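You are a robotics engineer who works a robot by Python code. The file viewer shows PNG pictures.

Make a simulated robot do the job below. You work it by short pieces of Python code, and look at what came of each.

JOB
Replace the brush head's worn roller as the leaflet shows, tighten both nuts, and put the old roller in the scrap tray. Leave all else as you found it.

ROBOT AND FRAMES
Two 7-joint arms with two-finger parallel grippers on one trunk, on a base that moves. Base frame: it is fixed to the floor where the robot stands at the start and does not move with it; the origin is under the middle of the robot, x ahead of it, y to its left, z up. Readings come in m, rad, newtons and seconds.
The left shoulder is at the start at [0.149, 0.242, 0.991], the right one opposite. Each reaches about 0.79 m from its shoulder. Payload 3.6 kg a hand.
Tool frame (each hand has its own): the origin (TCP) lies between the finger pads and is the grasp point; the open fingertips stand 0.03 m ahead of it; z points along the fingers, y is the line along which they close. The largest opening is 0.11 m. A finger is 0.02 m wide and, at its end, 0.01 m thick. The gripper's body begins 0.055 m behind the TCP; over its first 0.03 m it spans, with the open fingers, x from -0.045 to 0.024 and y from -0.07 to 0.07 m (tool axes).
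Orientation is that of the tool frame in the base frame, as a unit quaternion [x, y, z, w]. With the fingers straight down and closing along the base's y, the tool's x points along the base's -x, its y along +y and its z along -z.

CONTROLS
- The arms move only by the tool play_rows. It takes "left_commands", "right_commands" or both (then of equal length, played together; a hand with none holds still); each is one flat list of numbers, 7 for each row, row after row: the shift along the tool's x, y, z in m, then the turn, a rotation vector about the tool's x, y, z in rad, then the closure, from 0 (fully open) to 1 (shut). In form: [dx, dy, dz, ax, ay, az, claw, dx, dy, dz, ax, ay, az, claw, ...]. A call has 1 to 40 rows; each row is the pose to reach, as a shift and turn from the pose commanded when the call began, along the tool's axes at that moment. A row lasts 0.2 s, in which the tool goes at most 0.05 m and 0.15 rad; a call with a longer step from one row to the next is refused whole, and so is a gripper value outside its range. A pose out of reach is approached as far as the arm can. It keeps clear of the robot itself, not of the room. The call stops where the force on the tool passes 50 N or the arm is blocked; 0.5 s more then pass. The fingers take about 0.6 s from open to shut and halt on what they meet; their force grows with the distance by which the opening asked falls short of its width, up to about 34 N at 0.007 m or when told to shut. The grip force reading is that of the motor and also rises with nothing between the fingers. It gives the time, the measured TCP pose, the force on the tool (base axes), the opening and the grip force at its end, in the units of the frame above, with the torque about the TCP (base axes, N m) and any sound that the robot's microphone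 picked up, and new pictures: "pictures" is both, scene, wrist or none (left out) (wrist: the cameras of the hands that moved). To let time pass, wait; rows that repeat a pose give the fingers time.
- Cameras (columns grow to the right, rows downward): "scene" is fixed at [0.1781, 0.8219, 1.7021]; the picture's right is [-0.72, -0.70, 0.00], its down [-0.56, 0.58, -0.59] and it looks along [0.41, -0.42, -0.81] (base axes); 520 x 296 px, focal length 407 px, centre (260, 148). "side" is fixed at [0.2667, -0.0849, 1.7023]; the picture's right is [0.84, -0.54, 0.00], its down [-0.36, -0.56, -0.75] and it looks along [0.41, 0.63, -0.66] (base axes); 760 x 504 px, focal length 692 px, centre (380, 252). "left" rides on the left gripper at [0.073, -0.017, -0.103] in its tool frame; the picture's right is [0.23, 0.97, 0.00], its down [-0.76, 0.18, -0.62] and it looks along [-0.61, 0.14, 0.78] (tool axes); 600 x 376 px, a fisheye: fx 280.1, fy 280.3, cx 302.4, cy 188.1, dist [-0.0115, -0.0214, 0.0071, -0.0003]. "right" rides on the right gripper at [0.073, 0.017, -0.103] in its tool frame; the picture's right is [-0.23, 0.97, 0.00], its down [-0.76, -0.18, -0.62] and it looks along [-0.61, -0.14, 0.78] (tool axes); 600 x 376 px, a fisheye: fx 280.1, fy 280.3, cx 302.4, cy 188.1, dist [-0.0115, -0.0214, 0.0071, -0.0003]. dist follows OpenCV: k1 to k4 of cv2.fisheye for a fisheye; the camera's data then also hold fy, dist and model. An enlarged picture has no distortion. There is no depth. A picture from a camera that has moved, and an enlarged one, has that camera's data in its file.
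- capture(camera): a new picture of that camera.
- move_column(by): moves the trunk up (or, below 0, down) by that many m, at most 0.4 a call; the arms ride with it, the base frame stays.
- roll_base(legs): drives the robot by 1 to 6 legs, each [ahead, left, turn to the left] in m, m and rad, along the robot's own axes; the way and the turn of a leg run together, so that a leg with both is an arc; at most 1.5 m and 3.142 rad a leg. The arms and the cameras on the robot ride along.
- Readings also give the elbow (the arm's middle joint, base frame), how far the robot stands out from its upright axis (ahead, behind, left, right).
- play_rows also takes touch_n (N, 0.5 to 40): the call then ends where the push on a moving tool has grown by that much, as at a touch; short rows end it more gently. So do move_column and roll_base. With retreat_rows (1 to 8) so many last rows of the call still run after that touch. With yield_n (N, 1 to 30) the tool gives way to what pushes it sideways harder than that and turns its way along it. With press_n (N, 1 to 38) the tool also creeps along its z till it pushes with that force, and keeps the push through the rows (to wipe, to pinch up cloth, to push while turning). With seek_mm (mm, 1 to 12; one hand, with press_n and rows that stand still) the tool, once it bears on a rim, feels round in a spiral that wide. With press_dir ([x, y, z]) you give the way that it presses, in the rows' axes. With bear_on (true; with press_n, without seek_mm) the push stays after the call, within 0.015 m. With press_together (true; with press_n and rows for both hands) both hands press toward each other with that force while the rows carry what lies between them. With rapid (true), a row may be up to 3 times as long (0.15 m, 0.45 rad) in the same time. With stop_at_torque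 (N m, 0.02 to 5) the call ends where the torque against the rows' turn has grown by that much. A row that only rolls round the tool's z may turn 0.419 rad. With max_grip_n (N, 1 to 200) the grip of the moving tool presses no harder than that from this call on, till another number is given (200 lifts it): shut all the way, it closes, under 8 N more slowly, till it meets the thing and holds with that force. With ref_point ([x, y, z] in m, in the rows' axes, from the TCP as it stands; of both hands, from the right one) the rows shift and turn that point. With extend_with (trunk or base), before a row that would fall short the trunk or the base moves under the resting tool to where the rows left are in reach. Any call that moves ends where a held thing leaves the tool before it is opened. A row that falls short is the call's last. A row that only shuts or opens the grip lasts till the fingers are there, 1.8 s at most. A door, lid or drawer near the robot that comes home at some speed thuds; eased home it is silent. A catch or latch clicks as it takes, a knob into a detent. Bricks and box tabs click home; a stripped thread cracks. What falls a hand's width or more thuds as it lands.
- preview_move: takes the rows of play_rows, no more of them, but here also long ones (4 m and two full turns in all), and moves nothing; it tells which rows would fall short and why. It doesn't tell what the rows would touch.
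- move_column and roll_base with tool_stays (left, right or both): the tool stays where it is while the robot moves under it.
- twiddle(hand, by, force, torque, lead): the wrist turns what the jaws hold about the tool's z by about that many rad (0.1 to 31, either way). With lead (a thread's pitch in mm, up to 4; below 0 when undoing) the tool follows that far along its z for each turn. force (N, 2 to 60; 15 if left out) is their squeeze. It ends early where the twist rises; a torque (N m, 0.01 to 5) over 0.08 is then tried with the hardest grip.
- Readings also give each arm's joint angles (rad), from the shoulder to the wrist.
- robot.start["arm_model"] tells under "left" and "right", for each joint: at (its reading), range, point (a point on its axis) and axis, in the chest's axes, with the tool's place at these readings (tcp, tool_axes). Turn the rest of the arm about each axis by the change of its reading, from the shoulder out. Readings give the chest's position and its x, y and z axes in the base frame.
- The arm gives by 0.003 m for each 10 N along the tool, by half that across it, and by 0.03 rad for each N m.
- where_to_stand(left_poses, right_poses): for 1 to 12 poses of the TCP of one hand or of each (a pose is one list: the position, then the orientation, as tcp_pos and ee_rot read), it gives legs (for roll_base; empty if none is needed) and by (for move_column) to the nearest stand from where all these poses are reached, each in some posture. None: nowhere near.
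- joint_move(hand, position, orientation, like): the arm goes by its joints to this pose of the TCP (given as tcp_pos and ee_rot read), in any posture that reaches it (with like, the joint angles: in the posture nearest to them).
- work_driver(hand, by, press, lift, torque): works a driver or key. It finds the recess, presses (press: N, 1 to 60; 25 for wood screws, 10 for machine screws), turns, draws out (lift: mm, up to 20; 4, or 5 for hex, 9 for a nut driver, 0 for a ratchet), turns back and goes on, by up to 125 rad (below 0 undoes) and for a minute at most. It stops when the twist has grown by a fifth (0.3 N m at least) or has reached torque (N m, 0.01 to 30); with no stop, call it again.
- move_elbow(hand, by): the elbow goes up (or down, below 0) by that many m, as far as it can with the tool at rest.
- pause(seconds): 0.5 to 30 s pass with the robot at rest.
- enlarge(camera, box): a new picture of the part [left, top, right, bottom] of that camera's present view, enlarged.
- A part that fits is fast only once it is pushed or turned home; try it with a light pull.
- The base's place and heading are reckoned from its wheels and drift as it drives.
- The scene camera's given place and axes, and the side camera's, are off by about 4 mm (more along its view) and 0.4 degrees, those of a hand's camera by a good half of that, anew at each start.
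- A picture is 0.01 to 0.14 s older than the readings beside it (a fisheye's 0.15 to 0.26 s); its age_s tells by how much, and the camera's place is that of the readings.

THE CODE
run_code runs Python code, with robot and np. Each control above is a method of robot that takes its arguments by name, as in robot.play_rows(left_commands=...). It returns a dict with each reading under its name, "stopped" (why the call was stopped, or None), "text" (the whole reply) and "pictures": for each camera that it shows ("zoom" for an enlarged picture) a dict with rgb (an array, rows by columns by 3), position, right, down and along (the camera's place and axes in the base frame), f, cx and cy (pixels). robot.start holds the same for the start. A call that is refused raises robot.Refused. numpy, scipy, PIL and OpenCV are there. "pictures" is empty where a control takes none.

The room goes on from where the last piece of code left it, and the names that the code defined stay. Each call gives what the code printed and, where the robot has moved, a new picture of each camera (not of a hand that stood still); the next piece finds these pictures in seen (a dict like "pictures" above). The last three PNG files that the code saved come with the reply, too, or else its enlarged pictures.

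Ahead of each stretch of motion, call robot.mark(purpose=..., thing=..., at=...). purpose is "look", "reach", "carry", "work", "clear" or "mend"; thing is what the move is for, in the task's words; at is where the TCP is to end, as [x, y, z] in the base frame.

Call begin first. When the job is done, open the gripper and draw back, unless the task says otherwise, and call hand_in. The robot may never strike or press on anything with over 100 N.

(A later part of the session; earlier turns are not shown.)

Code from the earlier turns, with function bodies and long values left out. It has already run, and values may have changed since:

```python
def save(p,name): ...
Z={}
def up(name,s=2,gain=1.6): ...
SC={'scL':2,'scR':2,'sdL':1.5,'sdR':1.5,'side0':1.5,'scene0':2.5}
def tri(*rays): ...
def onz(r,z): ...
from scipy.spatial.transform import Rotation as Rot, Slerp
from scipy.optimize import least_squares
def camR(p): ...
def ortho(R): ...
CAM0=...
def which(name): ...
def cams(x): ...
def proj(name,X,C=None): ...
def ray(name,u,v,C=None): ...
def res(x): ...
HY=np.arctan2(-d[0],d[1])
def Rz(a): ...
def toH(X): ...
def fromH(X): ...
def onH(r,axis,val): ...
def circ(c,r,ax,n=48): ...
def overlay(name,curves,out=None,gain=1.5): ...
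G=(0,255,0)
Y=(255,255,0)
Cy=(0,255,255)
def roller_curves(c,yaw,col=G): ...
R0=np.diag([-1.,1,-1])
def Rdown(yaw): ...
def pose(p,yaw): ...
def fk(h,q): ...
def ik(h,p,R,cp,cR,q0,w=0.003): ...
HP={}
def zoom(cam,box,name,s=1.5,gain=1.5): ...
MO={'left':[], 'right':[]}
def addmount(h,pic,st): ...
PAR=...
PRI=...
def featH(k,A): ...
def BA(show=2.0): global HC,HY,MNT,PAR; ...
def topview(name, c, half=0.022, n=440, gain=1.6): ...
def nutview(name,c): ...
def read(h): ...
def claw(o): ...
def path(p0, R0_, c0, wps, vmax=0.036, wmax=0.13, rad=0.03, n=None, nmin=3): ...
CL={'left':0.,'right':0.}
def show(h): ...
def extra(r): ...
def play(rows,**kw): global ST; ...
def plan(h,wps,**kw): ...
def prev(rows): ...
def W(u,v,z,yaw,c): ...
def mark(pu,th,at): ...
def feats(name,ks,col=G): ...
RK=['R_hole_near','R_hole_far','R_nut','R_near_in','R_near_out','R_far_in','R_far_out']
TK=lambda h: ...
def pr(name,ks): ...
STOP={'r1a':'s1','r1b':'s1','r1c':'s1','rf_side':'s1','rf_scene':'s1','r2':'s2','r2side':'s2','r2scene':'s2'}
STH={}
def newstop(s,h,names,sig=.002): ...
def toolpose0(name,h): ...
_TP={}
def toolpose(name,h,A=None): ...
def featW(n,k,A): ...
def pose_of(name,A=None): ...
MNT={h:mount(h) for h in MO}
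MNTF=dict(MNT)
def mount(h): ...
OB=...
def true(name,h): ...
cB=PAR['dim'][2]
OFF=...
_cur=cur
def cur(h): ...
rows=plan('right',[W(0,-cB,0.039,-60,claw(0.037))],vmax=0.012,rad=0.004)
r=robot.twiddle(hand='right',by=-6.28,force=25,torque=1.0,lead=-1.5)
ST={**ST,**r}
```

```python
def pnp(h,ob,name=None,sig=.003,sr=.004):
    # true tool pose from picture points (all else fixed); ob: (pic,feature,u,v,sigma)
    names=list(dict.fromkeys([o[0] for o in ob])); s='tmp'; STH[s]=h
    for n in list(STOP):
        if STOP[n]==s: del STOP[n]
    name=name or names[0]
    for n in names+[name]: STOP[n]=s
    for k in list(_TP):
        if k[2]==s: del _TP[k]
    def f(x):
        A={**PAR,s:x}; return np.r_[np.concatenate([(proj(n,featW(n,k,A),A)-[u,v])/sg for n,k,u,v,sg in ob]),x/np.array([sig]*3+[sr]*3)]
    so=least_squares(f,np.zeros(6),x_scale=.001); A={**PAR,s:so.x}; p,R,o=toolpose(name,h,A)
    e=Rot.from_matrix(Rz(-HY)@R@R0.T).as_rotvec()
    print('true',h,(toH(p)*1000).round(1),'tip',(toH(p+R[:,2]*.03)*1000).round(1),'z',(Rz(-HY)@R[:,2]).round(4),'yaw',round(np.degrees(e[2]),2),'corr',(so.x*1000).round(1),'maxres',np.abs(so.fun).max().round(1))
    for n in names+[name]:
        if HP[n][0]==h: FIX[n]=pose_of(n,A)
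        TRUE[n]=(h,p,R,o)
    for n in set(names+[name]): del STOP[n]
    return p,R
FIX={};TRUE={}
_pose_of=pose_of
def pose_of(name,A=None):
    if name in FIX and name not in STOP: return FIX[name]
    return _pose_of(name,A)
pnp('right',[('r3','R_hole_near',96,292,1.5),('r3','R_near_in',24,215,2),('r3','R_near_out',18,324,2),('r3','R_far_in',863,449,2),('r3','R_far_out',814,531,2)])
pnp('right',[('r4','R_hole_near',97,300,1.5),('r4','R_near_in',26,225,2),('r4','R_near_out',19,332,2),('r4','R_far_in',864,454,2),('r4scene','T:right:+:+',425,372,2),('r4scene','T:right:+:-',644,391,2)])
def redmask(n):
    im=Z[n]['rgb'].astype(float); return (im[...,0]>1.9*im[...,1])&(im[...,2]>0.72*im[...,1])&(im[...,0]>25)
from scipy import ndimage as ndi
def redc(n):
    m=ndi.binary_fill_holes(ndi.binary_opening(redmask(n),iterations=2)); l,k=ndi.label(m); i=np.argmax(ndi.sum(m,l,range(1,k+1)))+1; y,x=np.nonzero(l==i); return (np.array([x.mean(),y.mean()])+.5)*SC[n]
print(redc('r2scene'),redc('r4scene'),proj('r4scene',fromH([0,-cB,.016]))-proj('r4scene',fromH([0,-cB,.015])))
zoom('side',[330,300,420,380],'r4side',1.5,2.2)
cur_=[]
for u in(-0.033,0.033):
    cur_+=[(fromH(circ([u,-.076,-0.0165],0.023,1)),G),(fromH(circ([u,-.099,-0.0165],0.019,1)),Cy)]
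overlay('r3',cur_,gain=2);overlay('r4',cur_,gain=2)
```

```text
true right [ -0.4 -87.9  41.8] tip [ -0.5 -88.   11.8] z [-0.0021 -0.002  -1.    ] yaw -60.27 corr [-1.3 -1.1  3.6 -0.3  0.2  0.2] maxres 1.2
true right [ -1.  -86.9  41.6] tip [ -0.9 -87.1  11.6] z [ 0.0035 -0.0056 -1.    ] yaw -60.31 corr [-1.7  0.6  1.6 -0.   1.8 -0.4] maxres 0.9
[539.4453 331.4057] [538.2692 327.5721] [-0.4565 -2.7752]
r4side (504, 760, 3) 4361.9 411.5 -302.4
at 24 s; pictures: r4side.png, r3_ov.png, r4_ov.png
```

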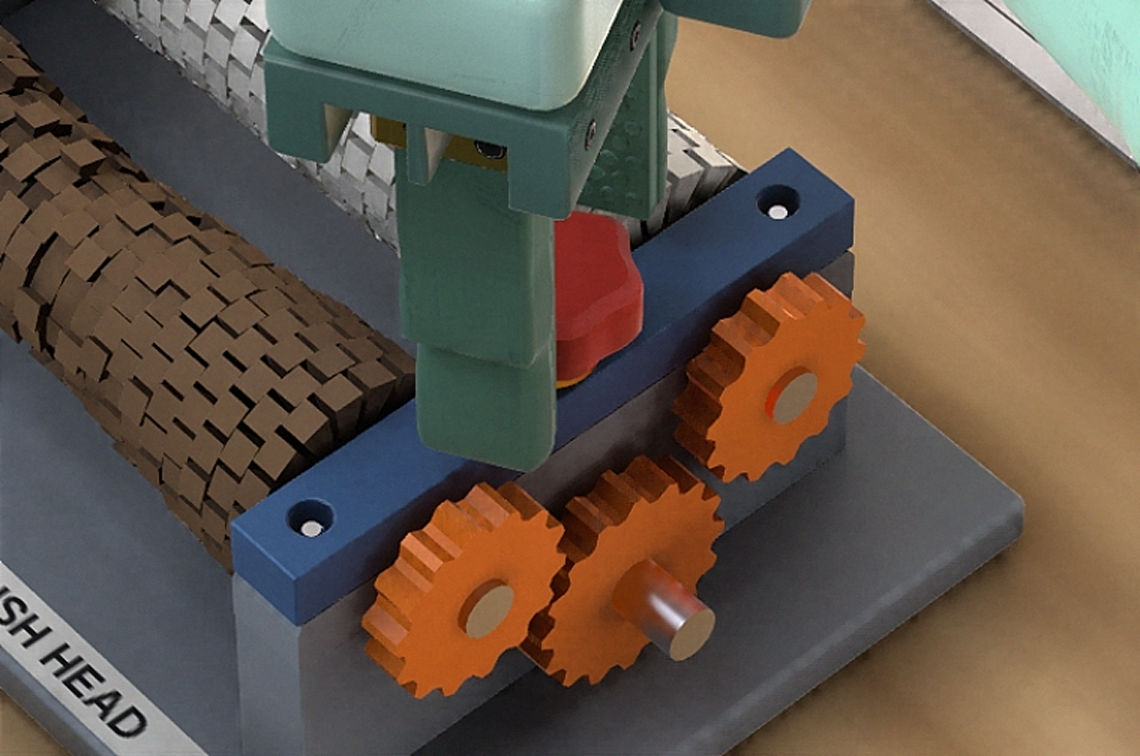

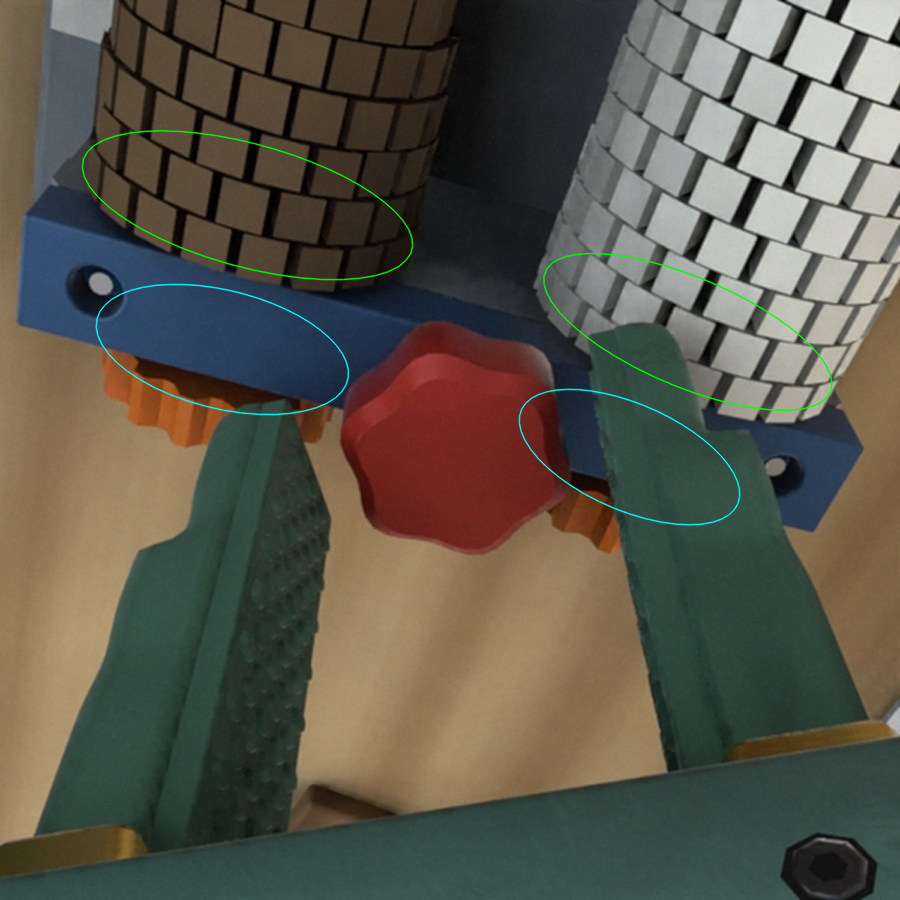

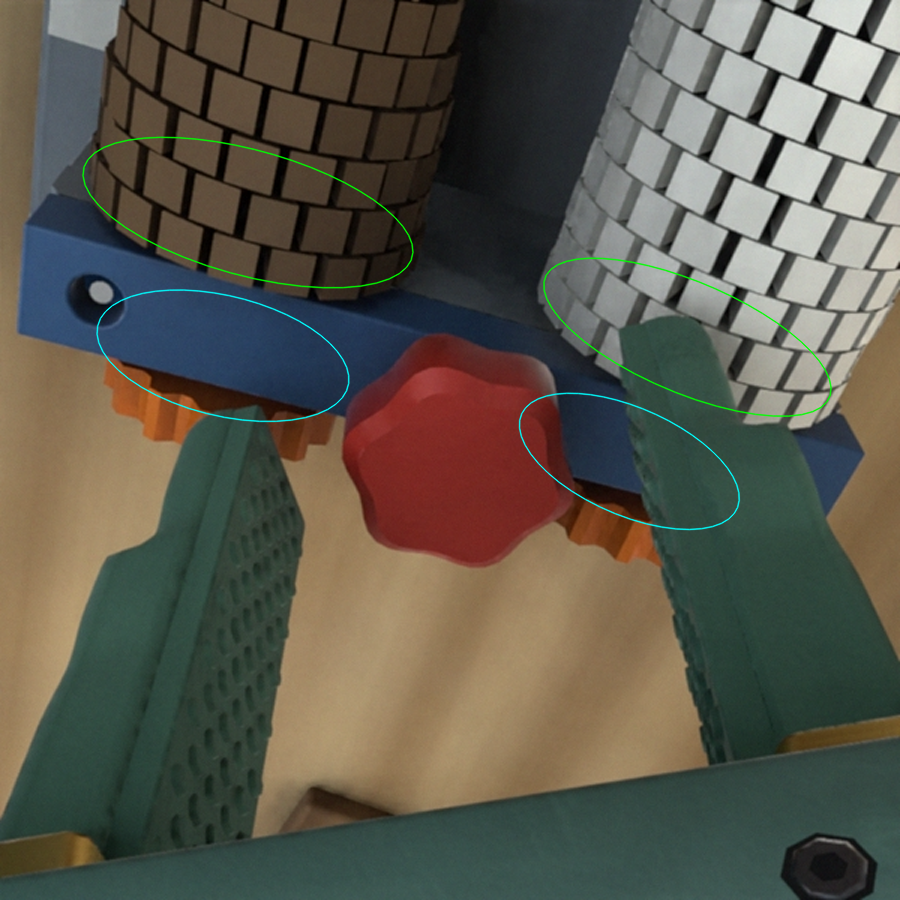

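```python
r=robot.twiddle(hand='right',by=-31,force=20,torque=1.0,lead=-1.5); ST={**ST,**r}; extra(r); show('right')
zoom('right',[205,60,400,255],'r5',1.5,2.0); zoom('scene',[185,122,245,180],'r5scene',2.2,1.8); zoom('side',[330,300,420,380],'r5side',1.5,2.2)
```

```text
t 69.4 stopped it has come off its thread and is still held ['fingers rolled: -20.246', 'strokes: 7', 'stopped: it has come off its thread and is still held']
right camTCP(H) [ -0.6 -87.   50. ] read(H) [  2.6 -89.8  50.7] zaxis(H) [ 0.0045  0.0061 -1.    ] yaw 20.43 F(H) [-0.9 -0.5  0.1] T [0.03, 0.0, -0.01] open 0.0293 19.0 q [2.501, 0.08, -1.709, 1.529, -1.592, 1.833, -2.684]
r5 (600, 600, 3) 759.2 299.6 400.1
r5scene (296, 520, 3) 2075.2 489.7 132.7
r5side (504, 760, 3) 4361.9 411.5 -302.4
at 69 s; pictures: scene, right, side, r5.png, r5scene.png, r5side.png
```

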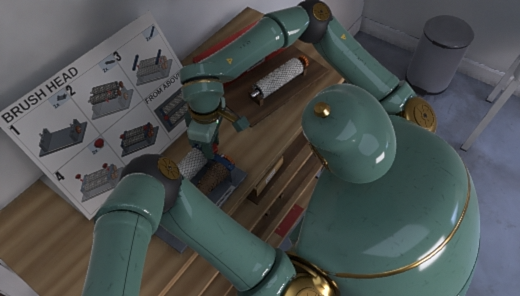

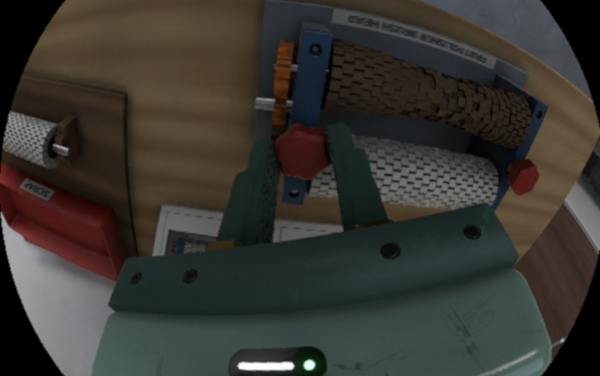

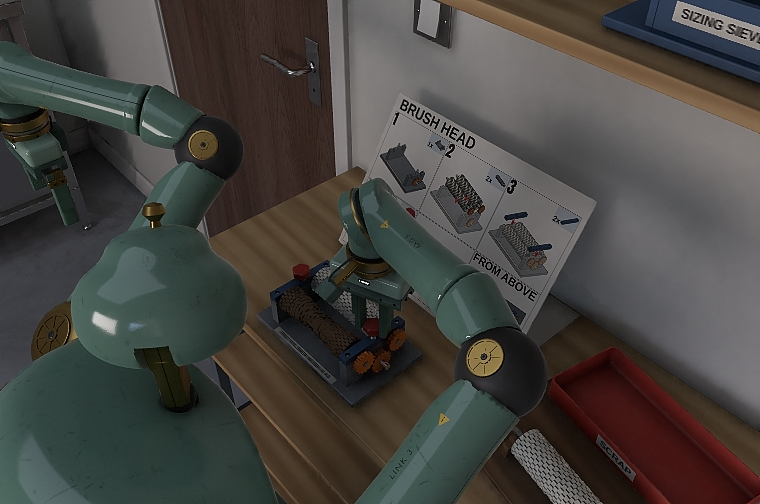

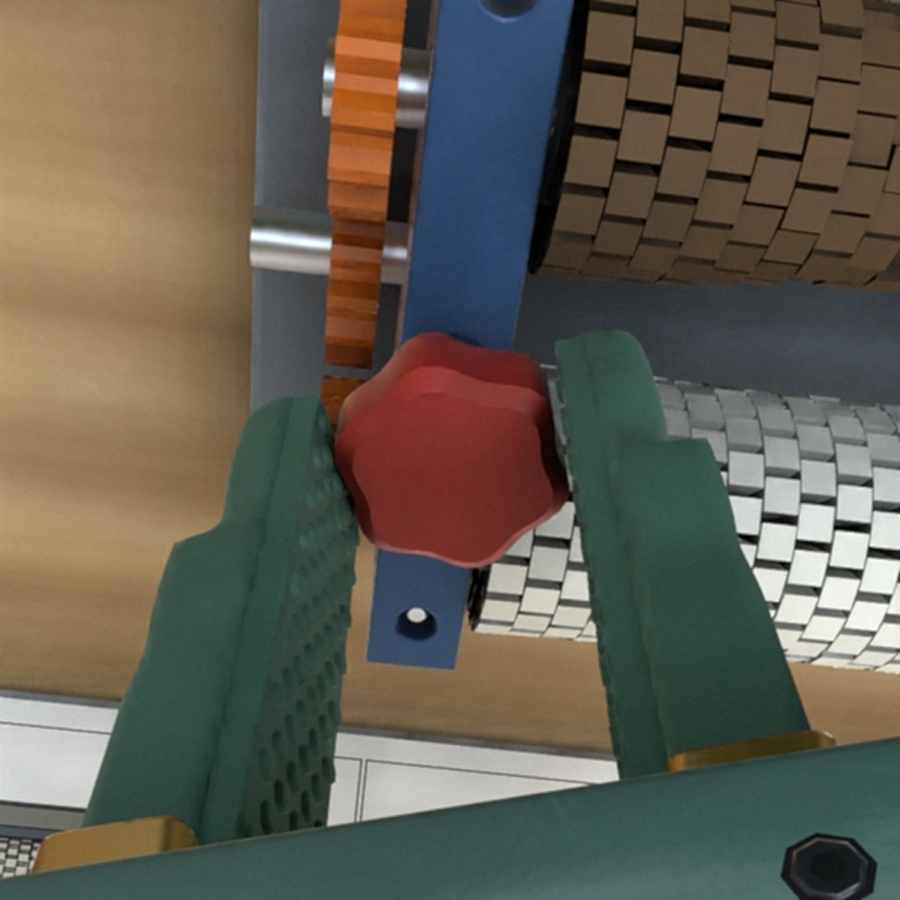

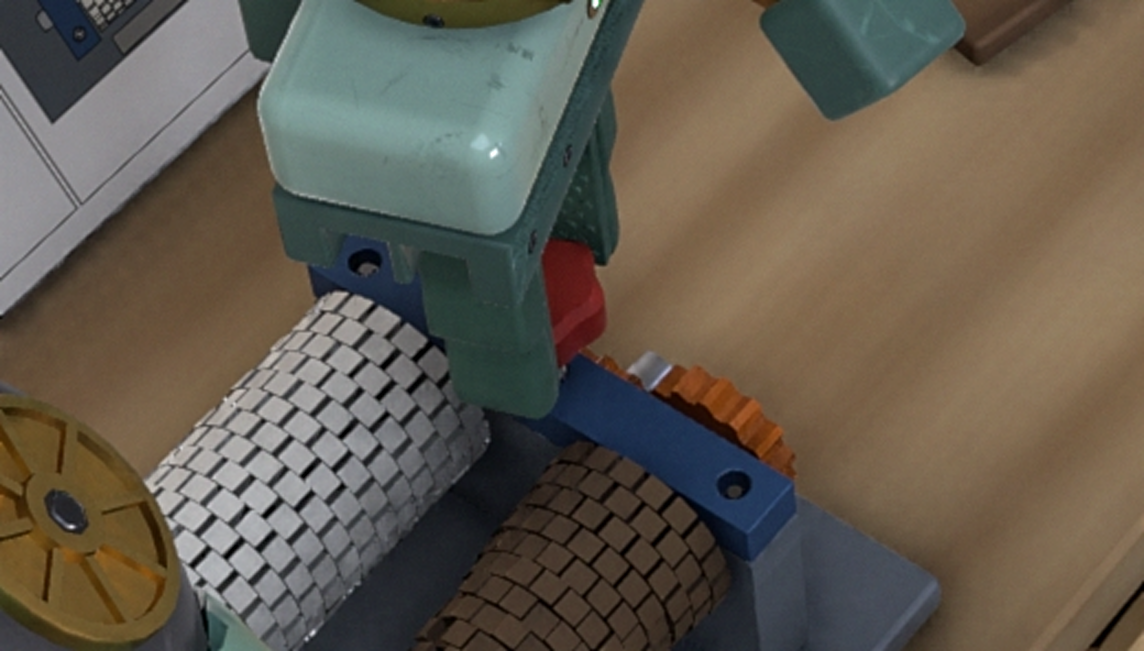

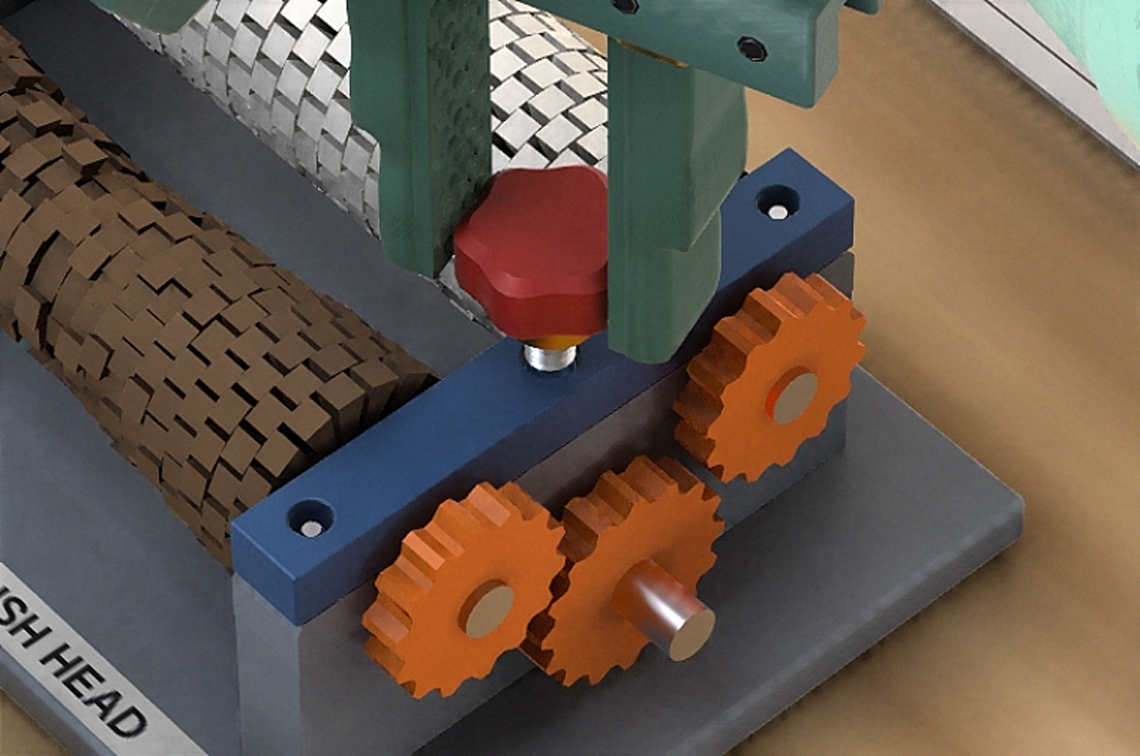

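```python
zoom('right',[245,5,365,125],'r5b',1.5,2.0); zoom('right',[480,85,570,215],'r5c',1.5,2.0); zoom('right',[0,95,100,185],'r5d',1.5,2.0)
p,R=pnp('right',[('r5','R_hole_far',417,623,1.5),('r5','R_far_out',367,662,2),('r5','R_far_in',456,669,2),('r5side','T:right:+:+',433,278,2),('r5side','T:right:+:-',607,349,2),('r5scene','T:right:+:-',603,266,2)])
CMD={'right':(p,R)}
def plan(h,wps,**kw):
    p,R=CMD[h]; return path(p,R,CL[h],wps,**kw)
def avgpose(h):
    p,R=_cur(h); p2,R2=read(h); return (p+p2)/2,ortho(R+R2)
LOG=[]
def play(rows,**kw):
    global ST
    a={h+'_commands':[float(x) for x in np.array(v).ravel()] for h,v in rows.items()}
    r=robot.play_rows(**a,**kw); ST={**ST,**r}; extra(r)
    for h,v in rows.items():
        v=np.array(v); CL[h]=float(v[-1][6]); p,R=CMD[h]
        CMD[h]=(p+R@v[-1,:3],R@Rot.from_rotvec(v[-1,3:6]).as_matrix())
        if r['stopped'] or 'press_n' in kw:
            pa,Ra=avgpose(h); q=CMD[h][0].copy(); q[2]=pa[2]
            if np.linalg.norm(q-pa)>0.004 or 'seek_mm' in kw: q=pa
            CMD[h]=(q,CMD[h][1] if Rot.from_matrix(Ra.T@CMD[h][1]).magnitude()<0.03 else Ra)
        print(' cmd',(toH(CMD[h][0])*1000).round(1)); show(h)
    return r
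def line(h,d,n,c=None,ease=False):
    # straight rows by d (head axes)
    R=CMD[h][1]; t=R.T@(Rz(HY)@np.array(d,float)); s=np.arange(1,n+1)/n
    if ease: s=(1-np.cos(np.pi*s))/2
    return np.c_[np.outer(s,t),np.zeros((n,3)),np.full(n,CL[h] if c is None else c)]
CL['right']=1.0
RN=(-0.025,-0.225)
rows=plan('right',[W(0,-cB,0.078,20,1),W(RN[0],RN[1]+0.01,0.06,2,1),W(*RN,-0.005,0,1),W(*RN,-0.023,0,1)],vmax=0.03,rad=0.02); print(len(rows)); prev({'right':rows})
mark('carry','gear-end nut',fromH([*RN,-0.029]))
r=play({'right':rows})
if not r['stopped']: r=play({'right':line('right',[0,0,-0.012],9)},touch_n=2.0)
```

```text
r5b (600, 600, 3) 1064.9 287.3 844.0
r5c (600, 600, 3) 665.7 -496.9 460.7
r5d (600, 600, 3) 281.6 603.7 603.7
true right [ -0.3 -88.2  50. ] tip [ -0.1 -88.1  20. ] z [ 0.0051  0.0051 -1.    ] yaw 20.37 corr [ 0.3 -0.6 -0.4 -0.5  0.7 -2.6] maxres 1.6
12
every row is in reach
t 72.3 stopped None ["right joints allow a turn about the tool's z of: [5.76, -0.698]"]
 cmd [ -25. -225.  -23.]
right camTCP(H) [ -22.9 -224.   -21.6] read(H) [ -21.4 -225.5  -23. ] zaxis(H) [-0.0001  0.0003 -1.    ] yaw -0.08 F(H) [-0.3 -0.2  0. ] T [0.05, 0.02, 0.05] open 0.0289 33.1 q [2.412, 0.527, -1.787, 2.042, -1.716, 1.707, -2.227]
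t 74.9 stopped stopped in row 9 (right hand): the force on the tool changed by as much as was asked; the commanded pose now lies on the row's line, as far along as the tool got ["right joints allow a turn about the tool's z of: [5.76, -0.698]", "stopped in row 9 (right hand): the force on the tool changed by as much as was asked; the commanded pose now lies on the row's line, as far along as the tool got"]
 cmd [ -25.  -225.   -34.4]
right camTCP(H) [ -24.  -223.8  -34.5] read(H) [ -21.9 -225.2  -34.8] zaxis(H) [-0.0002 -0.0005 -1.    ] yaw 0.12 F(H) [ 0.2 -1.2  1.1] T [0.02, -0.01, 0.01] open 0.0289 32.8 q [2.389, 0.529, -1.799, 2.053, -1.737, 1.686, -2.208]
at 75 s; pictures: scene, right, side, r5b.png, r5c.png, r5d.png
```

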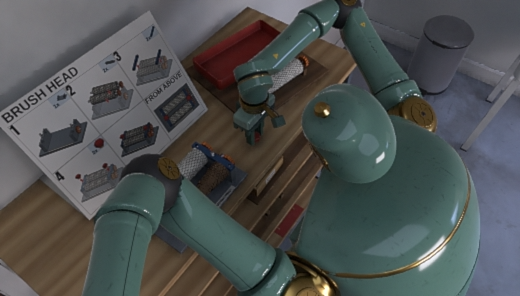

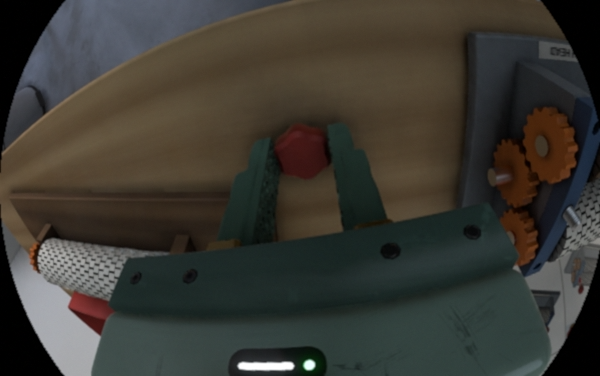

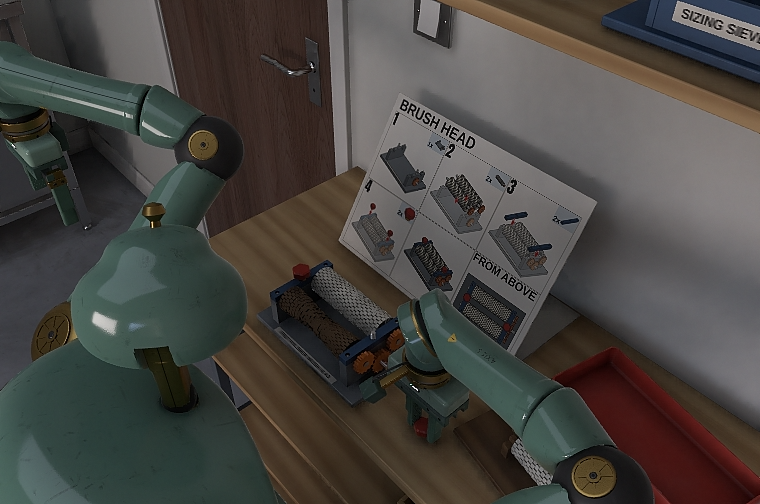

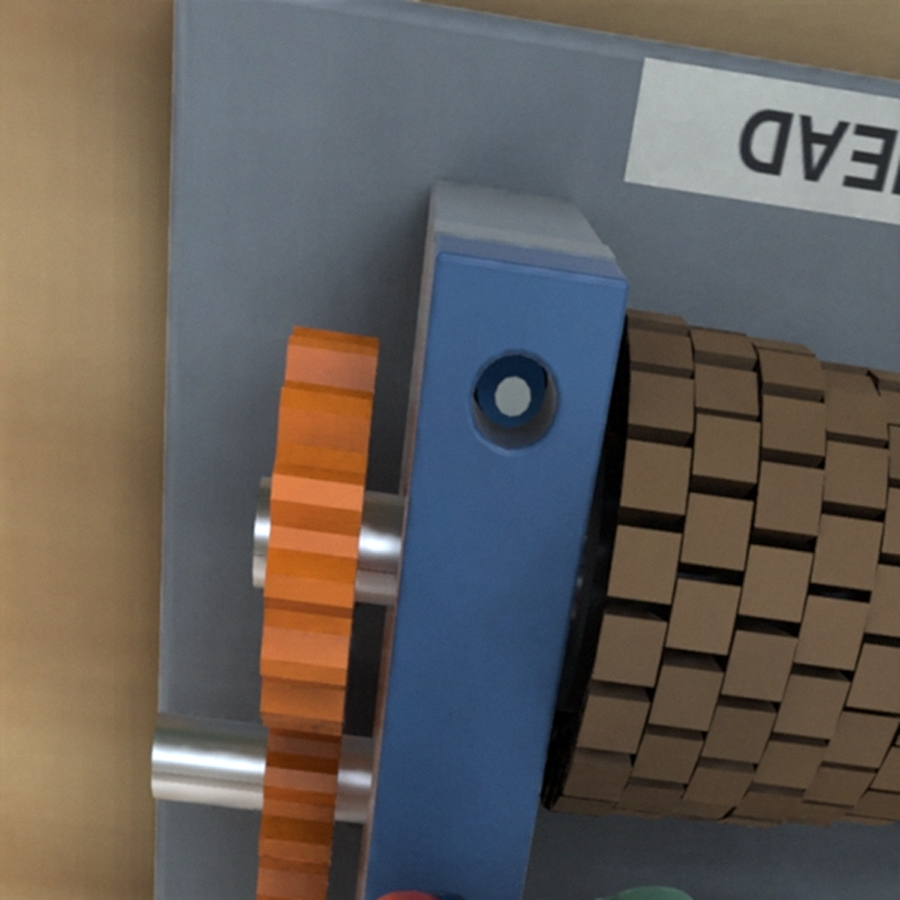

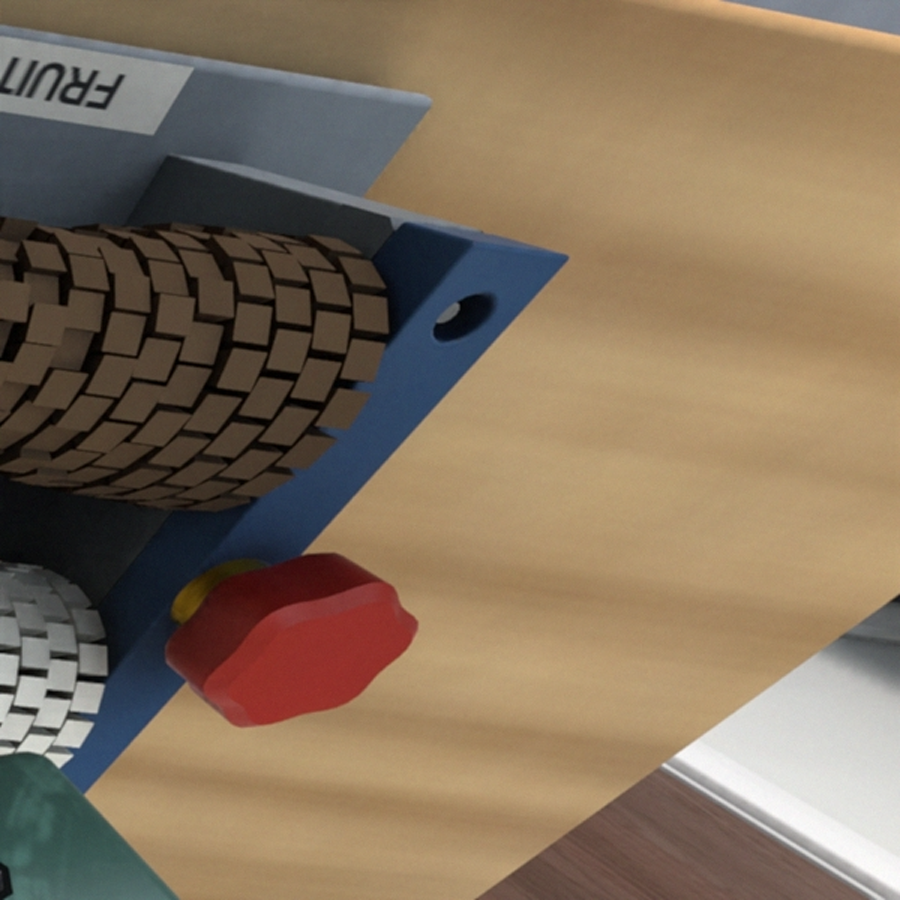

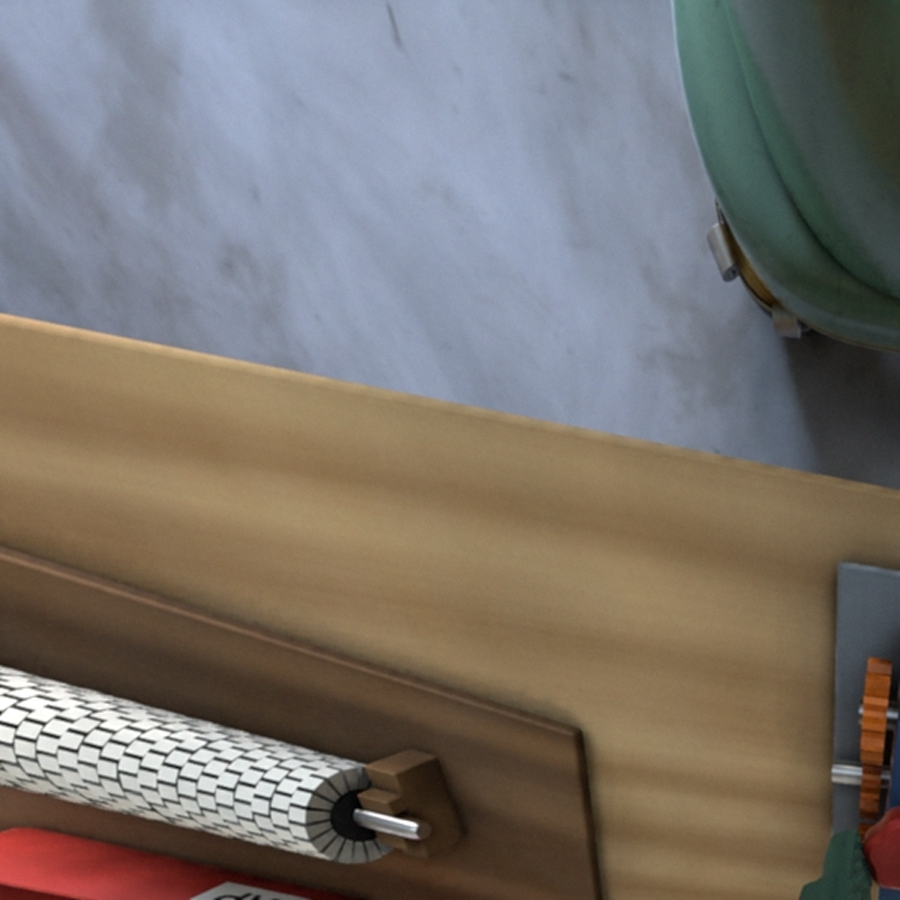

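```python
def box(cam,X,hw):
    # zoom box round a head-frame point
    n={'side':'side0','scene':'scene0'}[cam]; uv=proj(n,fromH(X))/SC[n]; return [uv[0]-hw,uv[1]-hw,uv[0]+hw,uv[1]+hw]
def zfix(X,tag,cams=('side','scene'),k=1):
    if 'side' in cams: zoom('side',box('side',X,40*k),tag+'side',1.5,2.2)
    if 'scene' in cams: zoom('scene',box('scene',X,25*k),tag+'scene',2.2,1.8)
zfix([*RN,-0.055],'n1')
zoom('side',[330,300,420,380],'r6side',1.5,2.2)
FIX.clear()
newstop('s5','right',['r5','r5b','r5c','r5d','r5side','r5scene'])
OB+=[('r5','R_hole_far',417,623,1.5),('r5','R_far_out',367,662,2),('r5','R_far_in',456,669,2),('r5side','T:right:+:+',433,278,2),('r5side','T:right:+:-',607,349,2),('r5scene','T:right:+:-',603,266,2),
('r5','T:right:+:+',554,341,2.5),('r5','T:right:+:-',320,393,2.5),
('r5b','R_hole_near',514,400,2),('r5b','R_near_out',437,252,4),('r5b','R_near_in',628,280,4),('r5b','R_post_bot_out',434,180,4),('r5b','R_post_bot_in',573,199,4),
('r5c','L_hole_near',465,318,2),('r5c','L_near_out',570,256,3),('r5c','L_post_bot_in',169,155,3),('r5c','L_nut',314,660,4)]
BA(); true('r5','right'); cB=PAR['dim'][2]
pr('n1side',TK('right'));pr('n1scene',TK('right'))
```

```text
n1side (504, 760, 3) 4361.9 102.8 -844.2
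n1scene (296, 520, 3) 2407.2 289.6 219.0
r6side (504, 760, 3) 4361.9 411.5 -302.4
head [626.5 604.1 913.7 163. ] +- [1.2 1.2 1.3 3.2]
dim [49.8 59.5 87.7  7.7 11.6 60.8 20.5] +- [0.2 0.2 0.3 0.1 0.4 0.3 0.3]
tip [ 9.7  0.7 29.9] +- [0.1 0.1 0.4]
scene [ 0.1 10.2  3.1  2.9  4.2  2.4] +- [2.7 2.9 2.9 2.1 2.1 3.4]
side [ 8.2 10.  -3.1  1.   2.4  1.9] +- [2.9 2.8 2.8 1.5 1.5 3.3]
left [ 0.3 -1.5  0.3  0.5 -0.4  0.4] +- [0.7 0.6 0.6 3.8 3.8 2.2]
right [-0.6 -1.4  0.6  3.1  1.1  2.5] +- [0.4 0.5 0.6 2.7 2.5 1.7]
s1 [-0.3 -1.2  0.8  2.2  0.5  1. ] +- [1.2 1.2 1.1 2.9 2.8 2.9]
s2 [-0.4  0.7 -0.4  0.3  1.  -1.2] +- [1.2 1.2 1.2 4.4 3.7 3.3]
s5 [ 0.3 -0.3 -0.4 -2.7  1.  -0.6] +- [1.2 1.2 1.2 2.8 3.1 2.9]
('scL', 'L_near_out', 659, 469, 2) [-1.5 -4.3]
('scL', 'L_near_in', 708, 415, 2) [-2.5 -4.9]
rms 0.5875711973138156
true right [ -0.1 -88.2  49.9] tip [  0.  -88.1  19.9] z [ 0.0045  0.0029 -1.    ] yaw 20.47
n1side {'T:right:+:+': (470.0, 379.0), 'T:right:+:-': (610.0, 505.0), 'T:right:-:+': (560.0, 307.0), 'T:right:-:-': (701.0, 431.0)}
n1scene {'T:right:+:+': (558.0, 421.0), 'T:right:+:-': (644.0, 322.0), 'T:right:-:+': (480.0, 376.0), 'T:right:-:-': (566.0, 279.0)}
at 75 s; pictures: n1side.png, n1scene.png, r6side.png
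```

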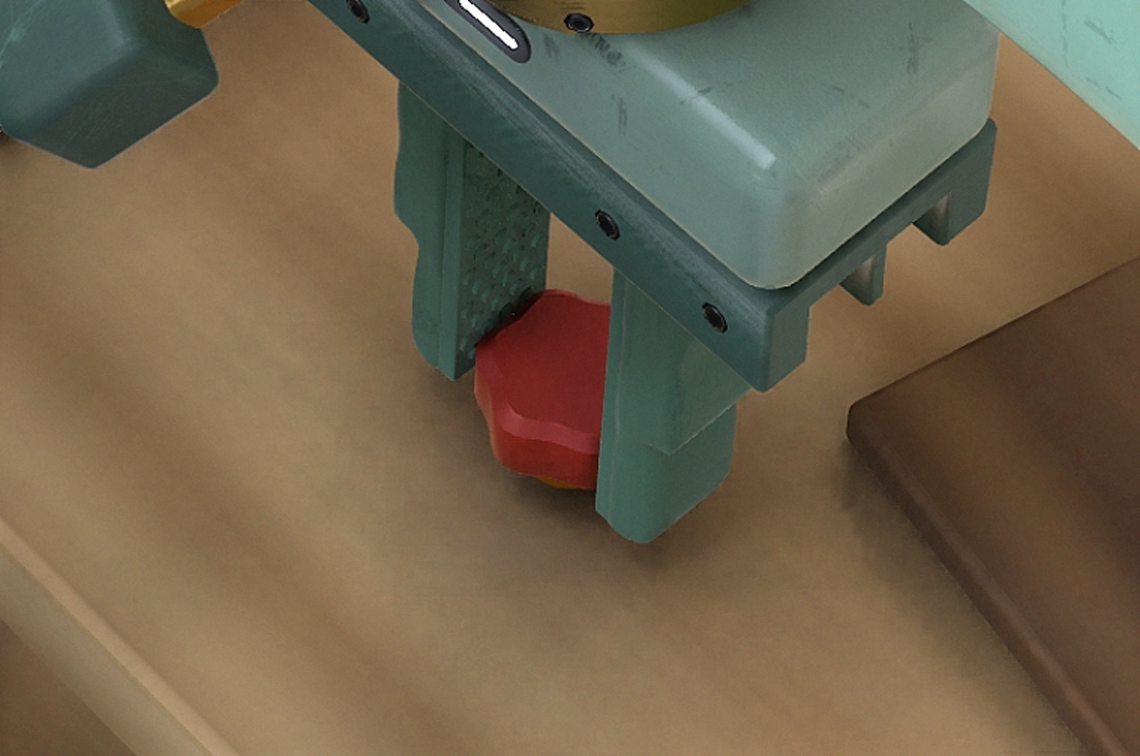

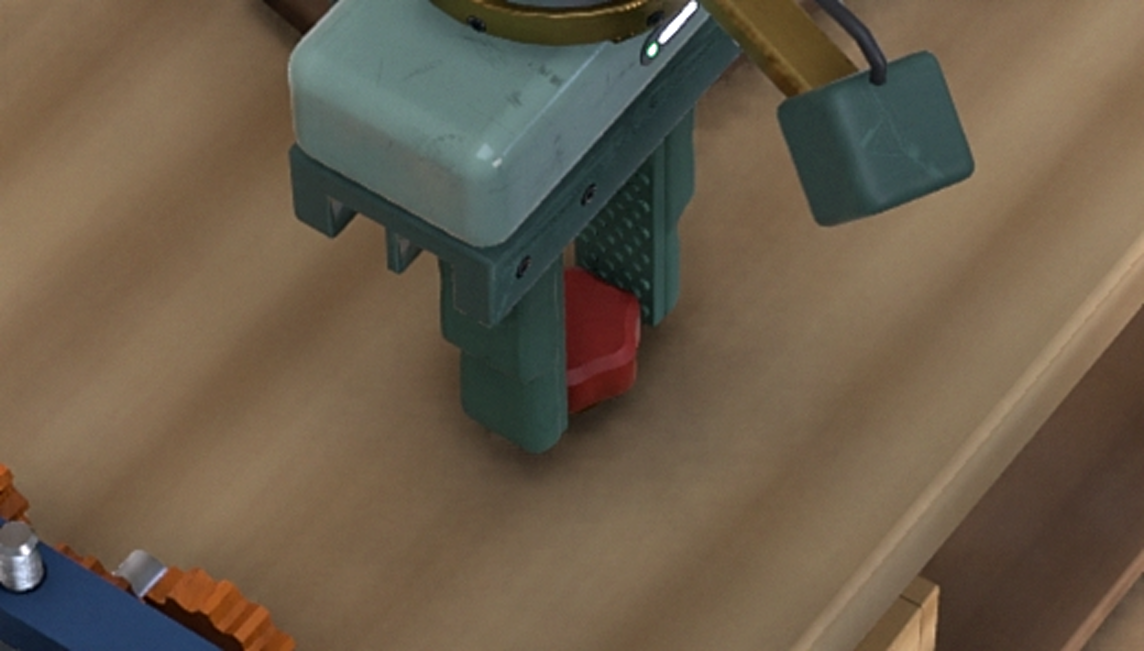

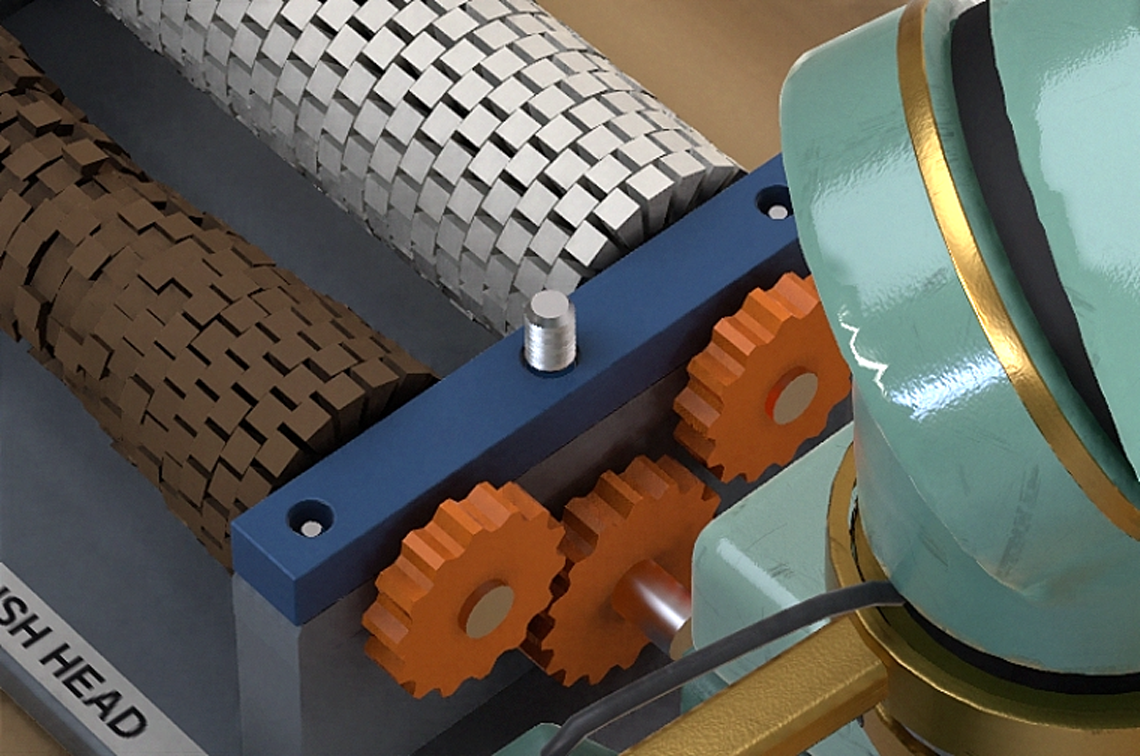

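```python
zoom('right',[205,60,400,255],'n1w',1.5,2.0)
p,R=pnp('right',[('n1side','T:right:+:+',454,381,2),('n1side','T:right:+:-',595,508,2),('n1scene','T:right:+:+',567,427,2),('n1scene','T:right:+:-',654,327,2)],name='n1w')
def triH(*o):
    X,e=tri(*[ray(*a) for a in o]); return (toH(X)*1000).round(1),e
print('stud top',triH(('r6side',549,304),('n1scene',15,535)))
print('nut top',triH(('n1w',455,477),('n1side',571,364)))
print('mat corner', triH(('n1side',848,405),('r4scene',977,48)), onH(ray('n1side',846,438),1,-0.255))
def toolXY(n,u,v,z):
    h,p,R,o=TRUE[n]; o_,d=ray(n,u,v); o_=R.T@(o_-p); d=R.T@d; return (o_+d*(z-o_[2])/d[2])*1000
print([toolXY('n1w',455,477,z) for z in(.016,.018,.020)])
def nutcurves(c):
    c=np.array(c,float); return [(fromH(circ(c,0.0135,2)),Y),(fromH(circ(c+[0,0,-.002],0.0152,2)),G),(fromH(circ(c+[0,0,-.0135],0.0152,2)),G),(fromH(circ(c+[0,0,-.0205],0.0078,2)),Cy)]
c=triH(('n1w',455,477),('n1side',571,364))[0]/1000
for n in('n1w','n1side','n1scene'): overlay(n,nutcurves(c),gain=2)
```

```text
n1w (600, 600, 3) 759.2 299.6 400.1
true right [ -24.6 -224.8  -33.7] tip [ -24.6 -224.8  -63.7] z [ 0.0012 -0.0013 -1.    ] yaw 0.19 corr [-0.8 -0.3  0.5 -0.1  0.  -0.1] maxres 0.6
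stud top (array([ -0.1, -87.8,  12.3]), [0.0, 0.0])
nut top (array([ -24.5, -224.6,  -52.7]), [0.0, 0.0])
mat corner (array([   7.8, -252.5,  -64.8]), [0.0, 0.0]) [   5.0394 -255.      -67.9589]
[array([ 1.7206,  0.6537, 16.    ]), array([ 0.4953,  0.3824, 18.    ]), array([-0.73  ,  0.1112, 20.    ])]
at 75 s; pictures: n1w_ov.png, n1side_ov.png, n1scene_ov.png
```

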